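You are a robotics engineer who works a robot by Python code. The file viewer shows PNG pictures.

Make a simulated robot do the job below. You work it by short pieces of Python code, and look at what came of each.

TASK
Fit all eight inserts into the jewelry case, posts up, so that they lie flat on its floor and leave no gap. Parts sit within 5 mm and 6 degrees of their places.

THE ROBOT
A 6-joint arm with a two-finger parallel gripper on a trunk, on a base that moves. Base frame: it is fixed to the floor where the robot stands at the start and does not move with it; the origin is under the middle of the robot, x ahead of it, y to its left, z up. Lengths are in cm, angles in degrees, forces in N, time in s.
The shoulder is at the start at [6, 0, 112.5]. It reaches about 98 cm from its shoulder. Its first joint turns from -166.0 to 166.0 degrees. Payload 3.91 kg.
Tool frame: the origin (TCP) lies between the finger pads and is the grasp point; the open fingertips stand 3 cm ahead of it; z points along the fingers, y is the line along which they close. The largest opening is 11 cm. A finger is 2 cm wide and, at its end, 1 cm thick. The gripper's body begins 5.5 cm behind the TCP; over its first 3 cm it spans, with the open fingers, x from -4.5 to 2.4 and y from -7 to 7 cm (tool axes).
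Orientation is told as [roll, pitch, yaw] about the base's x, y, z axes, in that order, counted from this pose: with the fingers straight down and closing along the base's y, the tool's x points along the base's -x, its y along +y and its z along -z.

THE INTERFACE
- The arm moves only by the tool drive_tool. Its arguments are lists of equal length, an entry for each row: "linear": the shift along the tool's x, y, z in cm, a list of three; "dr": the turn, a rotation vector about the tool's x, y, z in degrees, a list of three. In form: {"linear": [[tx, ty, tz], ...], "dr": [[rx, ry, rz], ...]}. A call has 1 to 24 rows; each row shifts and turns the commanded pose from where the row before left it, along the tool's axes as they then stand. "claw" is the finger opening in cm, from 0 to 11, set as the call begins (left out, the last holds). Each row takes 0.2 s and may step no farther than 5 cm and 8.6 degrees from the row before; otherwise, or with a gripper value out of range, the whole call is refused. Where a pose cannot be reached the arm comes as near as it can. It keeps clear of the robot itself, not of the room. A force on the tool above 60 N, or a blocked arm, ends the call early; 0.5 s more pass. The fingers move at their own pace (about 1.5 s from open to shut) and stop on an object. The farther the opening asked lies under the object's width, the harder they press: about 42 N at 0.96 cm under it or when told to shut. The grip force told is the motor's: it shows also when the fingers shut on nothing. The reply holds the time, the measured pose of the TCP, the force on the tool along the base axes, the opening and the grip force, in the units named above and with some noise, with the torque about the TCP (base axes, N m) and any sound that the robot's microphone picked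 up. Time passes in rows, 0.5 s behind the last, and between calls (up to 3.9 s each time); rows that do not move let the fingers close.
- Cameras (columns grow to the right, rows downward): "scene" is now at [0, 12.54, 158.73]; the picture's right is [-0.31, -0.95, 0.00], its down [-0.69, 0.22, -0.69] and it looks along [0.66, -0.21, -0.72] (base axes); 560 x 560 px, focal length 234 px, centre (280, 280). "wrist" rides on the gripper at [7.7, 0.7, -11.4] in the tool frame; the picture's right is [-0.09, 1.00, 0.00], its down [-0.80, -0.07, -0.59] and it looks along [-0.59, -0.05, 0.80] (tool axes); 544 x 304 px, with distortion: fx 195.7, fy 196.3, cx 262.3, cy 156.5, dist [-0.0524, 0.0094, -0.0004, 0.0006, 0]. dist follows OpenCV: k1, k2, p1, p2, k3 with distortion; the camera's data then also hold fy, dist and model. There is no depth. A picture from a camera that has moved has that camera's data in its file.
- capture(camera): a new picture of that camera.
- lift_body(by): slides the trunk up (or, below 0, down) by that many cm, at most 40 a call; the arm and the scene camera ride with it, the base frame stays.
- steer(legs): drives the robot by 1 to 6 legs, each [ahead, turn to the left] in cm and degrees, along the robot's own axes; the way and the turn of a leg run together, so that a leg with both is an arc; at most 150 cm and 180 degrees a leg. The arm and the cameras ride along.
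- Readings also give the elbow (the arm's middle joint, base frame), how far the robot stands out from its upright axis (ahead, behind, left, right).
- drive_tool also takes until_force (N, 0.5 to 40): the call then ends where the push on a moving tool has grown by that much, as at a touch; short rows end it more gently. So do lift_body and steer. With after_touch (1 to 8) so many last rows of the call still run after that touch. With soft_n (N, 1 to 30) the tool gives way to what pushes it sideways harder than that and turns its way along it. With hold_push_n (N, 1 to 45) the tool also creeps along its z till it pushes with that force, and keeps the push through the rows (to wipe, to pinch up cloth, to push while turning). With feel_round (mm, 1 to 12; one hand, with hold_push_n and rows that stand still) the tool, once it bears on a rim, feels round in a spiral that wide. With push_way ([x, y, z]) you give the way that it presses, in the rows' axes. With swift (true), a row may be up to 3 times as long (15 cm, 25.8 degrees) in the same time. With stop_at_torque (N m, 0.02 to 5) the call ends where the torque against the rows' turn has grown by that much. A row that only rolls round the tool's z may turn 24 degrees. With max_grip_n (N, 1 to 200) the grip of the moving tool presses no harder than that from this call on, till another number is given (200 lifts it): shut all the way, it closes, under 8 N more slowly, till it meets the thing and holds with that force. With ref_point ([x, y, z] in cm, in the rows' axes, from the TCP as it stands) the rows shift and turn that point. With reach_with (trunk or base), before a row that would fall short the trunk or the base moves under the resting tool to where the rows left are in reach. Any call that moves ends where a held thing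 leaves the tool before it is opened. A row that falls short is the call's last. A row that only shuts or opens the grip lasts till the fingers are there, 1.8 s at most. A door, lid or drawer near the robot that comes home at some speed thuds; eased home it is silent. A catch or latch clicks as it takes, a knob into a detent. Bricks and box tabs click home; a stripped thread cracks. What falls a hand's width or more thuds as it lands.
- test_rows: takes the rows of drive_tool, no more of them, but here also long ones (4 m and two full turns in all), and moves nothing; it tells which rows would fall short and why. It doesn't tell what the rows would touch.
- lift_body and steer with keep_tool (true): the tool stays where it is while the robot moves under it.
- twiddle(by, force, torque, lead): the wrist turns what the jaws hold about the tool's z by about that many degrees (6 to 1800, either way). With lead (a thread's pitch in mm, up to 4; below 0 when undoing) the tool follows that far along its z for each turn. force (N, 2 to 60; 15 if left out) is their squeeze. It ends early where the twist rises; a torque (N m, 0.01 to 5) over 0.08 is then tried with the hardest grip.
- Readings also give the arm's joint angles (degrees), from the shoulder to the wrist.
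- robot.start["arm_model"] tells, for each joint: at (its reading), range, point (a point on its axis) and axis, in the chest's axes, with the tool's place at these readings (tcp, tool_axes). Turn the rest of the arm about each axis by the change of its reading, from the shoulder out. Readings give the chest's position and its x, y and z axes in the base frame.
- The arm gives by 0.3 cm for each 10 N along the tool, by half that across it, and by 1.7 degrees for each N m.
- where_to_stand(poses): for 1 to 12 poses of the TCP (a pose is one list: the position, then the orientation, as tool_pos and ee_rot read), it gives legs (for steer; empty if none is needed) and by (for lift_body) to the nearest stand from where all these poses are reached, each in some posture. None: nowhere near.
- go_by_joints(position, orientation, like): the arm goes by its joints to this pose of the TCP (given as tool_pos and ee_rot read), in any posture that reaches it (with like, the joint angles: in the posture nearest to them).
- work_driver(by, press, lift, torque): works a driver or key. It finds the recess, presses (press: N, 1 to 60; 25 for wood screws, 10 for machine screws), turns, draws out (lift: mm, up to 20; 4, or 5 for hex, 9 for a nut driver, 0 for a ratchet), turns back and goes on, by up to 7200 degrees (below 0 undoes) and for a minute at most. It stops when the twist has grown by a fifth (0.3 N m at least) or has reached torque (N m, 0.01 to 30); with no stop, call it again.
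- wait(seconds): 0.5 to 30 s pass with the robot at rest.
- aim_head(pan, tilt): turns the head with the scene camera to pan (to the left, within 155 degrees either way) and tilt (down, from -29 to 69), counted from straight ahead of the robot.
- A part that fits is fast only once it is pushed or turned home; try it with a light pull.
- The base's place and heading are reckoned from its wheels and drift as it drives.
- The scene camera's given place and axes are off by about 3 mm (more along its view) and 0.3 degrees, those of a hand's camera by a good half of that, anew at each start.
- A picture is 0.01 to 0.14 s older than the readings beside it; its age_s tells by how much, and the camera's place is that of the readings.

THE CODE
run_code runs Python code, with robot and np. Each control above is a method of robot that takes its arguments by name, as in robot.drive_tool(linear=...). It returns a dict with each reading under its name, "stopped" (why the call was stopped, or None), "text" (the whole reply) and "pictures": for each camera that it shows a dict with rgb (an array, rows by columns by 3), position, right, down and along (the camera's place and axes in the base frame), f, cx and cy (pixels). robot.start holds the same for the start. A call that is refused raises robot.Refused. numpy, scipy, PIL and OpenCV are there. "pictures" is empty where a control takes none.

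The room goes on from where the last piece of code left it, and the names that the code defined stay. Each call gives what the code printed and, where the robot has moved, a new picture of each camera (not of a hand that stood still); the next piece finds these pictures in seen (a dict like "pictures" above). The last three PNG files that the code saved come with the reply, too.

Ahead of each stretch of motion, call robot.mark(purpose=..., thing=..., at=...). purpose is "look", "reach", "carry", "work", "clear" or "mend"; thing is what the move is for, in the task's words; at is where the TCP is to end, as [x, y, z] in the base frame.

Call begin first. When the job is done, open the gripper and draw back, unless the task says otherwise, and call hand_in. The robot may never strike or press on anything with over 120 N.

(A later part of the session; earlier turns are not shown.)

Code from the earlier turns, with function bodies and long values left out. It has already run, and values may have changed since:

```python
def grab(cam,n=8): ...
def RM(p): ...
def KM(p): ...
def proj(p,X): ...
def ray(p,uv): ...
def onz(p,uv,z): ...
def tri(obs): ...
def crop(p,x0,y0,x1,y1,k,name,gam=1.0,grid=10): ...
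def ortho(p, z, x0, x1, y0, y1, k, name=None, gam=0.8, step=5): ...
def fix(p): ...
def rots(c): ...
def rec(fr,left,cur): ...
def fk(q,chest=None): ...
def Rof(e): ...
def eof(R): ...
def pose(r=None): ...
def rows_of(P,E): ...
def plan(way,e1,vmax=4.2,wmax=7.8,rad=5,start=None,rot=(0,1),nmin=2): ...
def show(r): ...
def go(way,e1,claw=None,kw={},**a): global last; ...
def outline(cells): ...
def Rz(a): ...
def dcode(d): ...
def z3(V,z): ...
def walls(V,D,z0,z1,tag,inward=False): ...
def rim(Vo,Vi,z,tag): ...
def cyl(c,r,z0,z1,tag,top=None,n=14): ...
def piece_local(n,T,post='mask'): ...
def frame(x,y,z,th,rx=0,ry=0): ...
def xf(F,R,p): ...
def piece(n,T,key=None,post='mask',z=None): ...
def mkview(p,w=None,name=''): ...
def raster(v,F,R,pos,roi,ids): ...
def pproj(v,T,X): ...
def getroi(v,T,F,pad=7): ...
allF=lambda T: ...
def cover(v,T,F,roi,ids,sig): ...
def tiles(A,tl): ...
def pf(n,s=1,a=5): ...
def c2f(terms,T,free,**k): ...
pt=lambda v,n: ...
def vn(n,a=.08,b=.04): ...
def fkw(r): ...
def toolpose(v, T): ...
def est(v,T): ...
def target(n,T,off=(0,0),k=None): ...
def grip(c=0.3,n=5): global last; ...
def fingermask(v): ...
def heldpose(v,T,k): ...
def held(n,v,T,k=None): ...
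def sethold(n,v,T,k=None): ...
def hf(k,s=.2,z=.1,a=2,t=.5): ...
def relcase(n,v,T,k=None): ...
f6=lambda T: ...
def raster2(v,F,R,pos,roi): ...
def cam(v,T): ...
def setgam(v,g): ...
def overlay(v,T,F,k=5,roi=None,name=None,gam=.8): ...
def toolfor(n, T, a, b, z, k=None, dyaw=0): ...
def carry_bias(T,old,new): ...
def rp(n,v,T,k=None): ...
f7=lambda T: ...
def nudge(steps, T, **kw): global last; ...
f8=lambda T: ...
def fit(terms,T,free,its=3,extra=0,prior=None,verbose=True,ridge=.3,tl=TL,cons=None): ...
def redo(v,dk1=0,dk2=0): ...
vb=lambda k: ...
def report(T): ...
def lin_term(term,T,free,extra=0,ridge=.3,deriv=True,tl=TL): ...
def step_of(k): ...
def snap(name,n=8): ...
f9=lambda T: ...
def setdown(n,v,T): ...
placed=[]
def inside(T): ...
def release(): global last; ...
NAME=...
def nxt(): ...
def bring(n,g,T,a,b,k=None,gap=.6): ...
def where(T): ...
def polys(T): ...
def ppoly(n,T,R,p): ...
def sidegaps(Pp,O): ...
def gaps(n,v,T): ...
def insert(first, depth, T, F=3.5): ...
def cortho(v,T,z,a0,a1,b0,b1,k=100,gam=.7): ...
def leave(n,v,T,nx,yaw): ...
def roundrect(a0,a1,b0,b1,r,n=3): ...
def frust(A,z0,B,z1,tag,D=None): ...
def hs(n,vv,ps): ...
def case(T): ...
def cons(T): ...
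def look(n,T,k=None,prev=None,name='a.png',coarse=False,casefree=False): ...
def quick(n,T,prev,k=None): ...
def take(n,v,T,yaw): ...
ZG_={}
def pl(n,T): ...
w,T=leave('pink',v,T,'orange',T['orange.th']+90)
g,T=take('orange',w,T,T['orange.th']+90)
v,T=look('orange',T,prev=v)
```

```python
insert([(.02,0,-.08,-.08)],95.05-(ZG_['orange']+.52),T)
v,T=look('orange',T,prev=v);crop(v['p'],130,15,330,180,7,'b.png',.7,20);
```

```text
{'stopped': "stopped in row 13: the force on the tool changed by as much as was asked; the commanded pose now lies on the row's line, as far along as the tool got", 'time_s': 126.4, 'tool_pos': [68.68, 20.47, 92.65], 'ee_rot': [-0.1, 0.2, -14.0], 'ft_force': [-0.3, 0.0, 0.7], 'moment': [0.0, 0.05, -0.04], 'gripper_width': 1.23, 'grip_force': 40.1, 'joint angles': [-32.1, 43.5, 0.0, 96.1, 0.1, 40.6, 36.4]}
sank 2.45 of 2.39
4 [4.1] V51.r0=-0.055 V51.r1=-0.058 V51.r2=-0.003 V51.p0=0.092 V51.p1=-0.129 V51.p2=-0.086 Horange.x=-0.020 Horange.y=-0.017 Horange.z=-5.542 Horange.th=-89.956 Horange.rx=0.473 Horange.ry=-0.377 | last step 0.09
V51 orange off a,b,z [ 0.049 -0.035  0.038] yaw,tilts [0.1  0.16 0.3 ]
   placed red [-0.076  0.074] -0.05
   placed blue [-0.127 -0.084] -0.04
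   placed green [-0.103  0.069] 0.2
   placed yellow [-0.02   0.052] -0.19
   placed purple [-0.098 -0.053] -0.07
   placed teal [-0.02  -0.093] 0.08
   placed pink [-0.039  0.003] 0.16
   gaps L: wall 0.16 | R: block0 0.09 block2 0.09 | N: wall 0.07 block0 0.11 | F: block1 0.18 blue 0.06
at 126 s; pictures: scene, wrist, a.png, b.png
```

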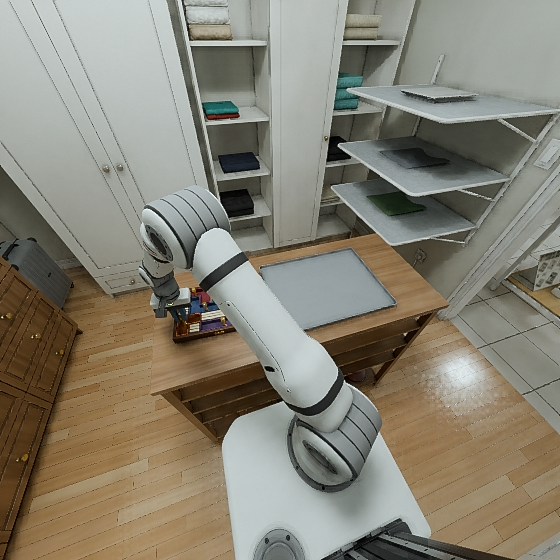

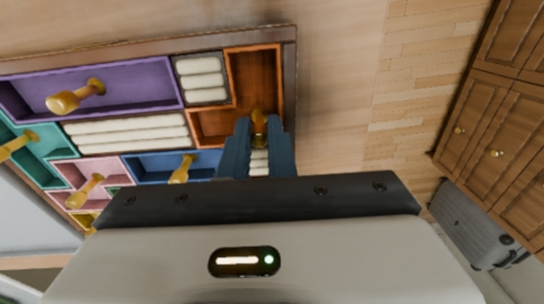

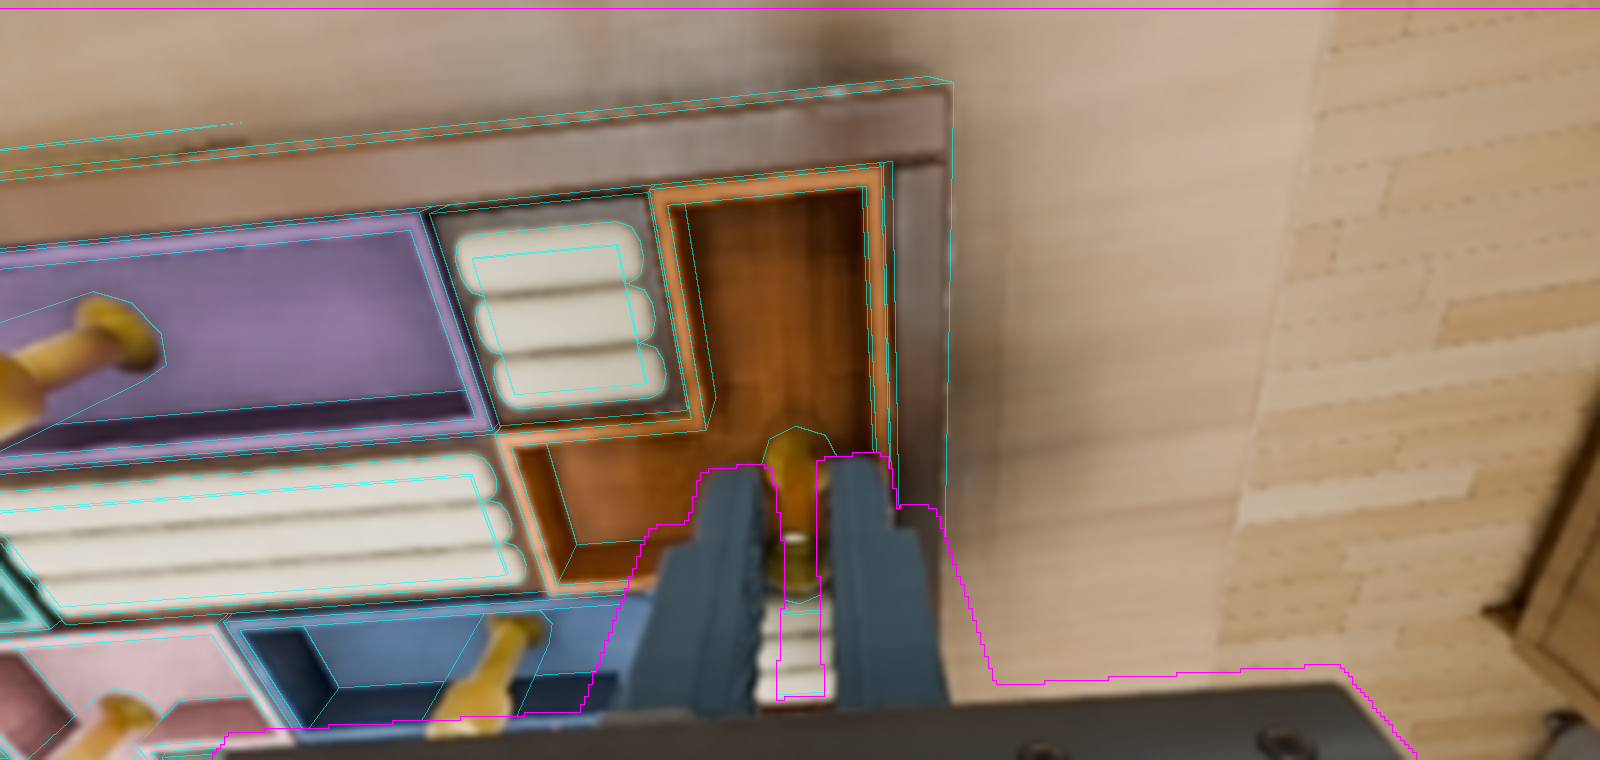

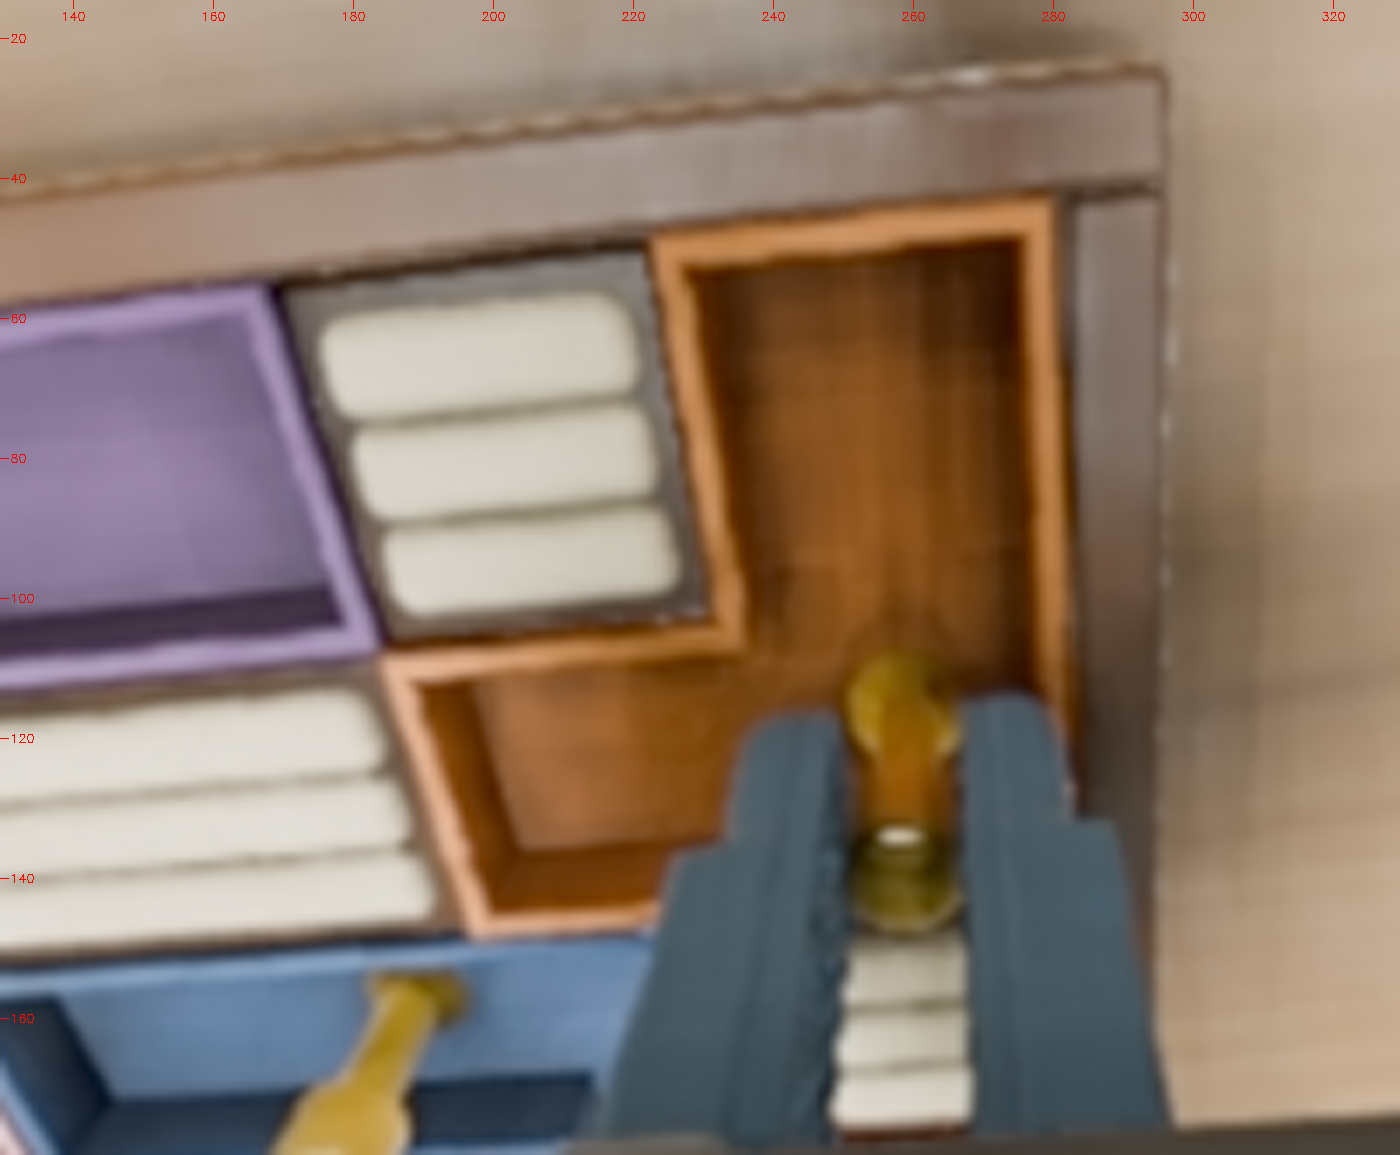

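```python
T=setdown('orange',v,T);placed.append('orange')
robot.mark(purpose='clear',thing=NAME['orange'],at=[64,10,112])
release();p0,e0=pose()
go([[p0[0],p0[1],102],[64,10,112]],[0,0,-14],claw=11,rad=5)
vf=nxt();SF=fix(grab('scene',8))
P=dict(T)
Tf=fit([(vf,inside)],T,vn(vf['name'],.08,.1),3,1.0,P,False,ridge=1.5,tl=20)
fr_=vn(vf['name'],.08,.1)
for m in placed: fr_.update(pf('P'+m,.2,1))
Tf=fit([(vf,inside)],Tf,fr_,6,0,P,lambda k:k[0]=='V',ridge=.6);where(Tf)
fr2={}
for m in placed: fr2.update({'P'+m+'.z':.3,'P'+m+'.rx':2,'P'+m+'.ry':2,**pf('P'+m,.1,1)})
Tz=fit([(vf,inside)],Tf,fr2,5,0,None,False,ridge=.6)
for m in placed: print(m,'height, tilts',np.round([Tz['P'+m+'.'+q] for q in('z','rx','ry')],2))
crop(vf['p'],140,10,400,180,6,'a.png',.8,20);overlay(vf,Tf,inside(Tf),6,(140,10,400,180),'b.png');crop(SF,160,255,300,355,10,'c.png',.8);
```

```text
{'stopped': None, 'time_s': 127.1, 'tool_pos': [68.66, 20.61, 92.52], 'ee_rot': [-0.1, 0.2, -14.0], 'ft_force': [-0.7, 0.6, 0.0], 'moment': [0.0, 0.02, -0.02], 'gripper_width': 3.28, 'grip_force': 0.1, 'joint angles': [-32.2, 43.5, 0.0, 96.2, 0.1, 40.5, 36.5]}
{'stopped': None, 'time_s': 129.0, 'tool_pos': [64.12, 9.86, 112.05], 'ee_rot': [0.4, -0.1, -14.5], 'ft_force': [-0.5, 0.6, 0.4], 'moment': [0.01, 0.0, -0.03], 'gripper_width': 10.93, 'grip_force': 0.0, 'joint angles': [-22.6, 18.2, 0.0, 104.4, 0.4, 57.1, 27.2]}
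6 [4.4] V52.r0=0.041 V52.r1=-0.001 V52.r2=-0.122 V52.p0=-0.046 V52.p1=-0.036 V52.p2=-0.182 | last step 0.20
   placed red [0.031 0.059] 0.16
   placed blue [-0.062 -0.071] 0.07
   placed green [-0.043  0.087] 0.01
   placed yellow [-0.037  0.059] 0.27
   placed purple [-0.021 -0.044] -0.15
   placed teal [ 0.099 -0.073] 0.17
   placed pink [0.046 0.051] 0.35
   placed orange [ 0.061 -0.077] 0.18
red height, tilts [0.01 0.23 0.4 ]
blue height, tilts [-0.02 -0.74 -0.13]
green height, tilts [ 0.07 -0.82  0.08]
yellow height, tilts [ 0.02 -0.91 -0.58]
purple height, tilts [-0.07  0.07  0.6 ]
teal height, tilts [-0.04  0.48 -0.04]
pink height, tilts [0.   0.06 0.44]
orange height, tilts [ 0.01  0.71 -0.17]
at 129 s; pictures: scene, wrist, a.png, b.png, c.png
```

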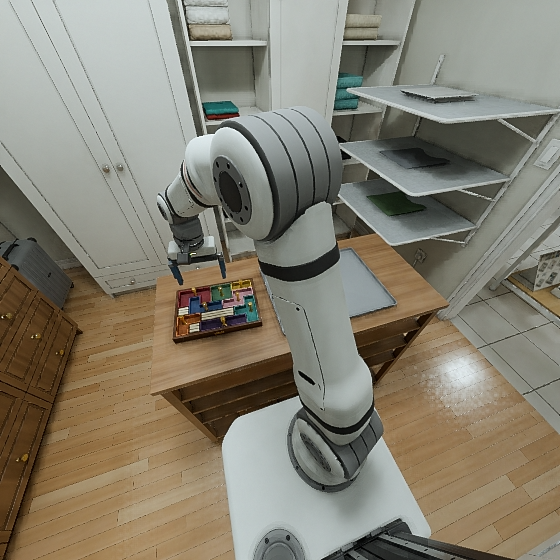

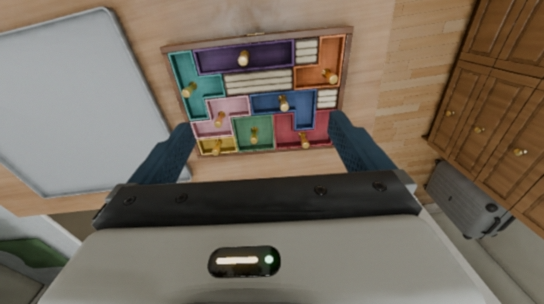

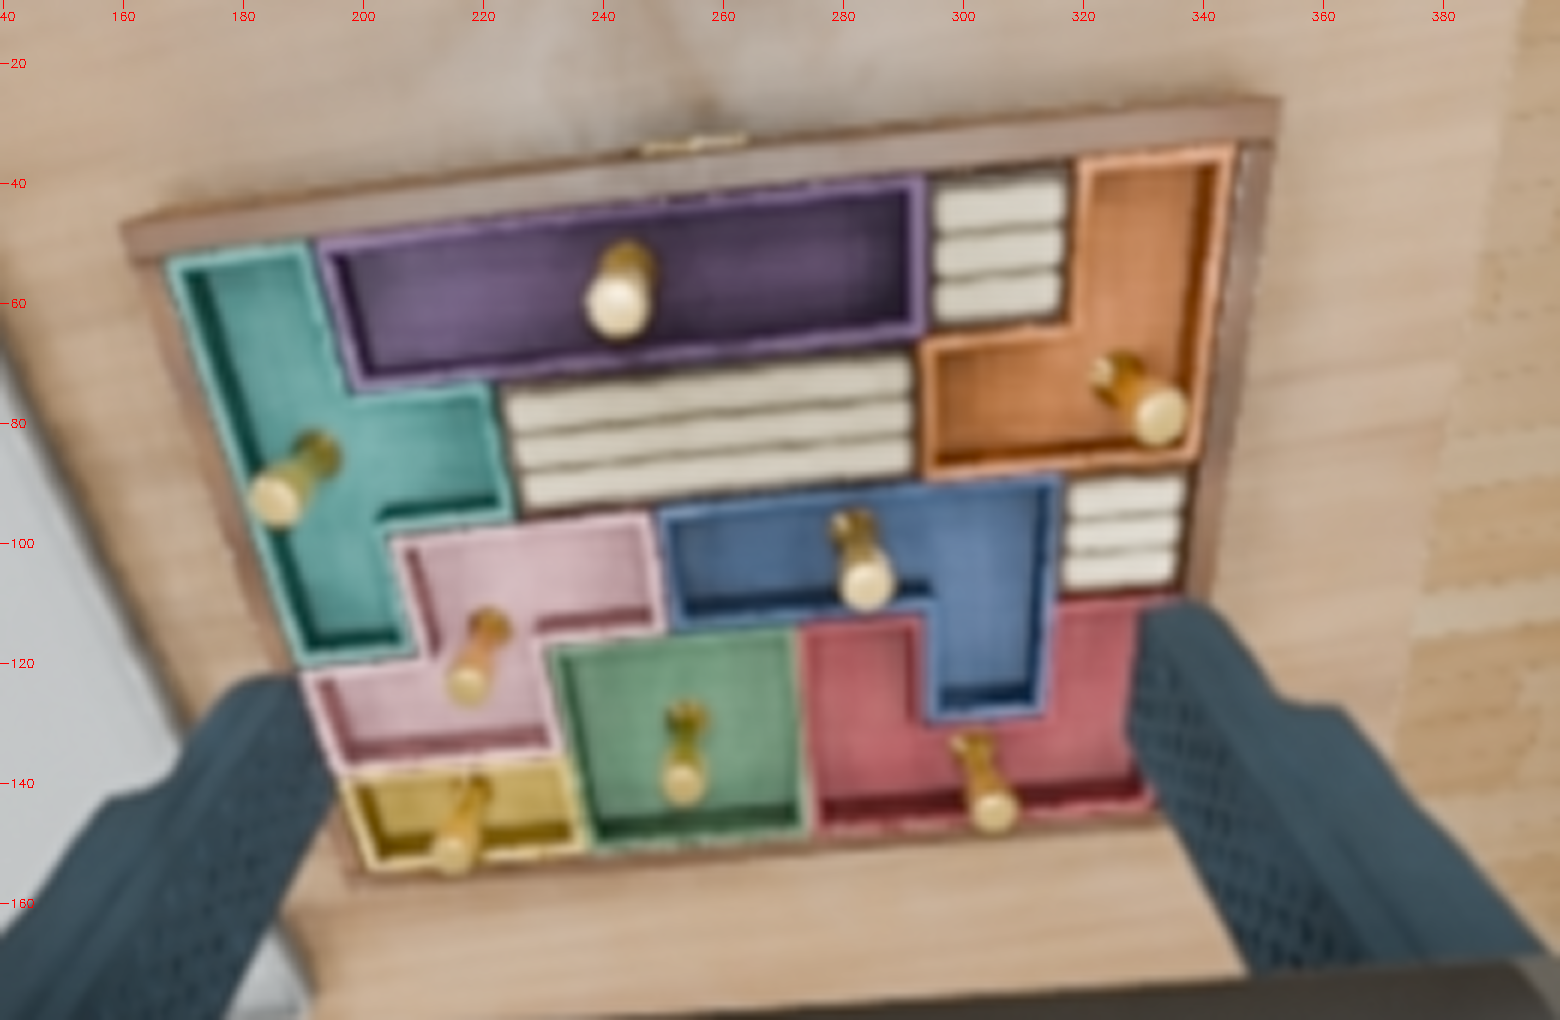

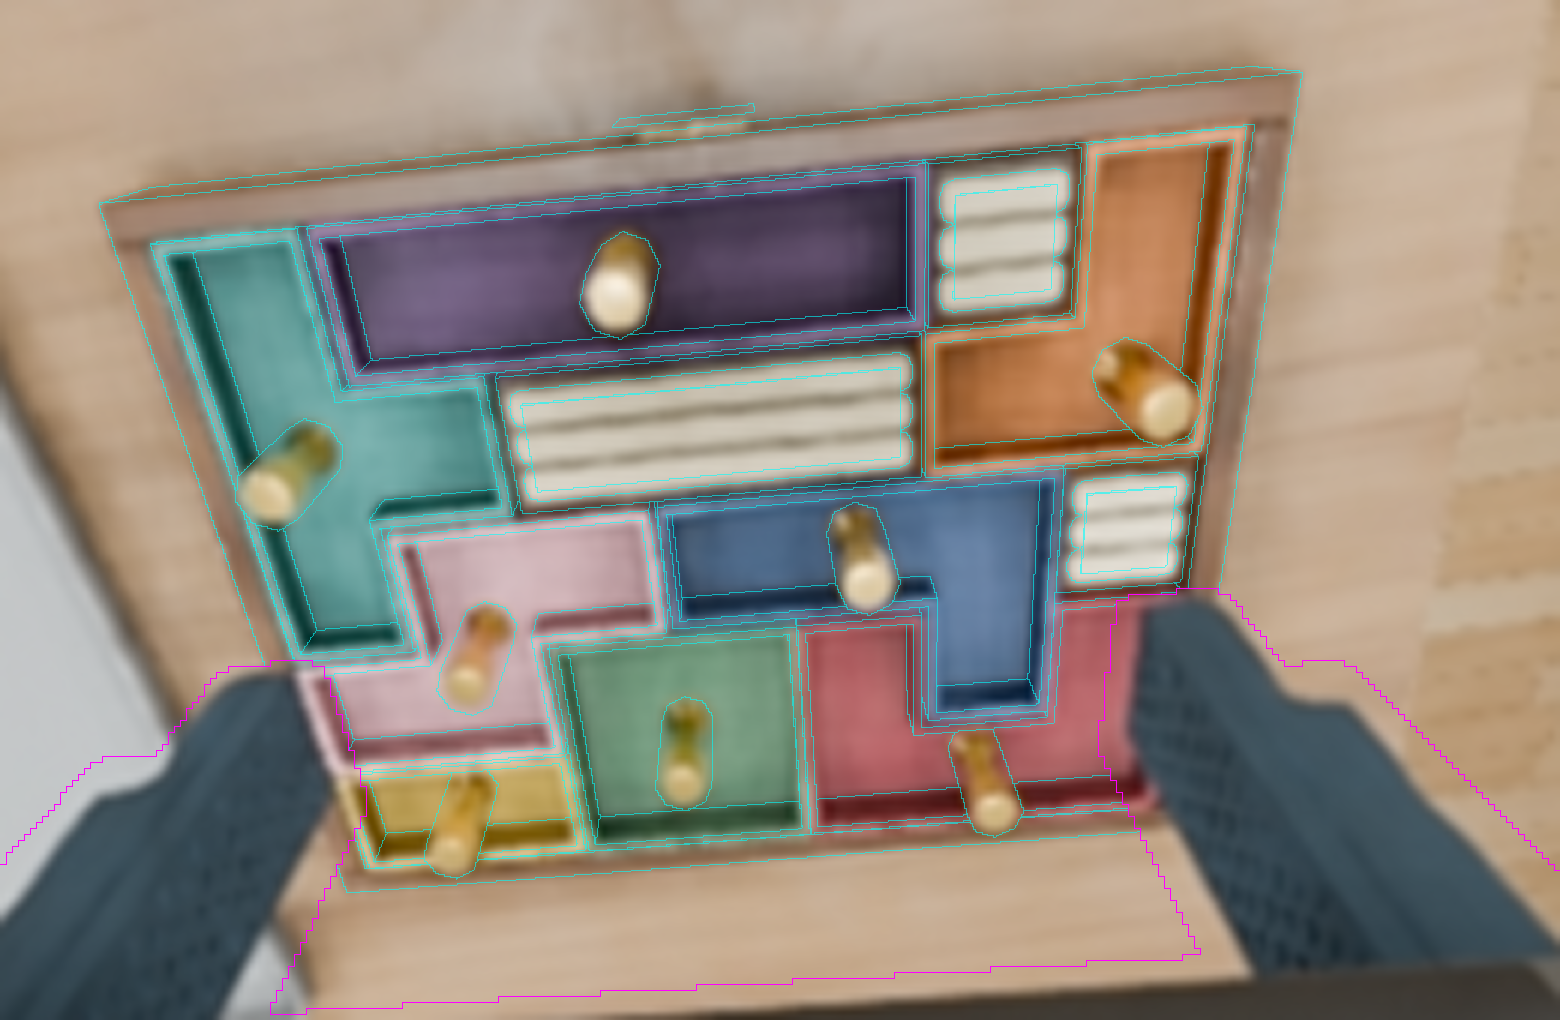

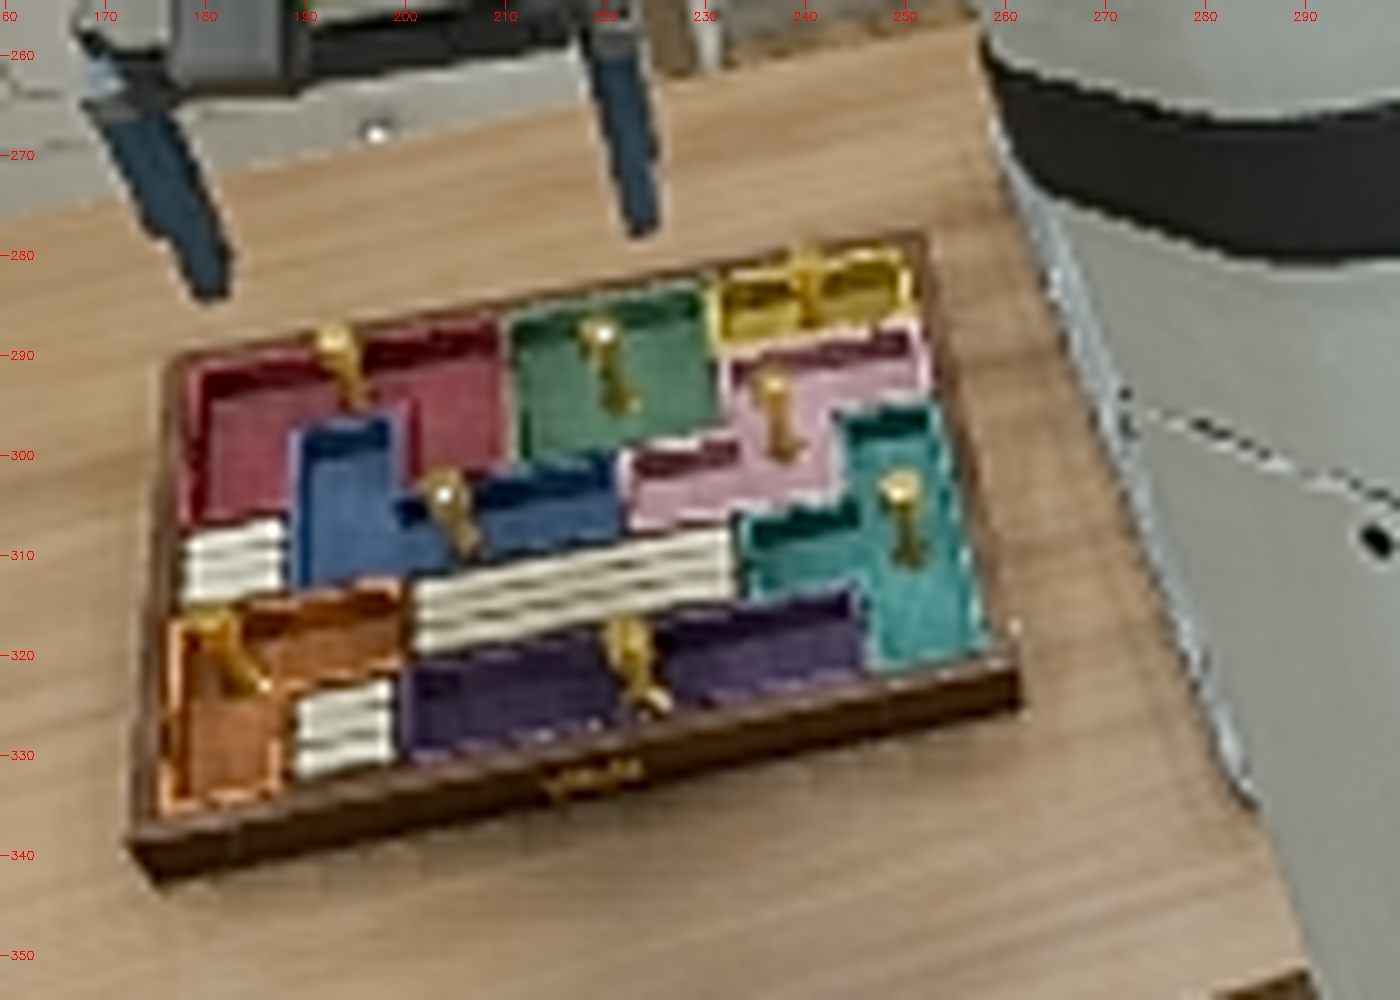

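Request:
hand_in()

```text
Handed in.
```

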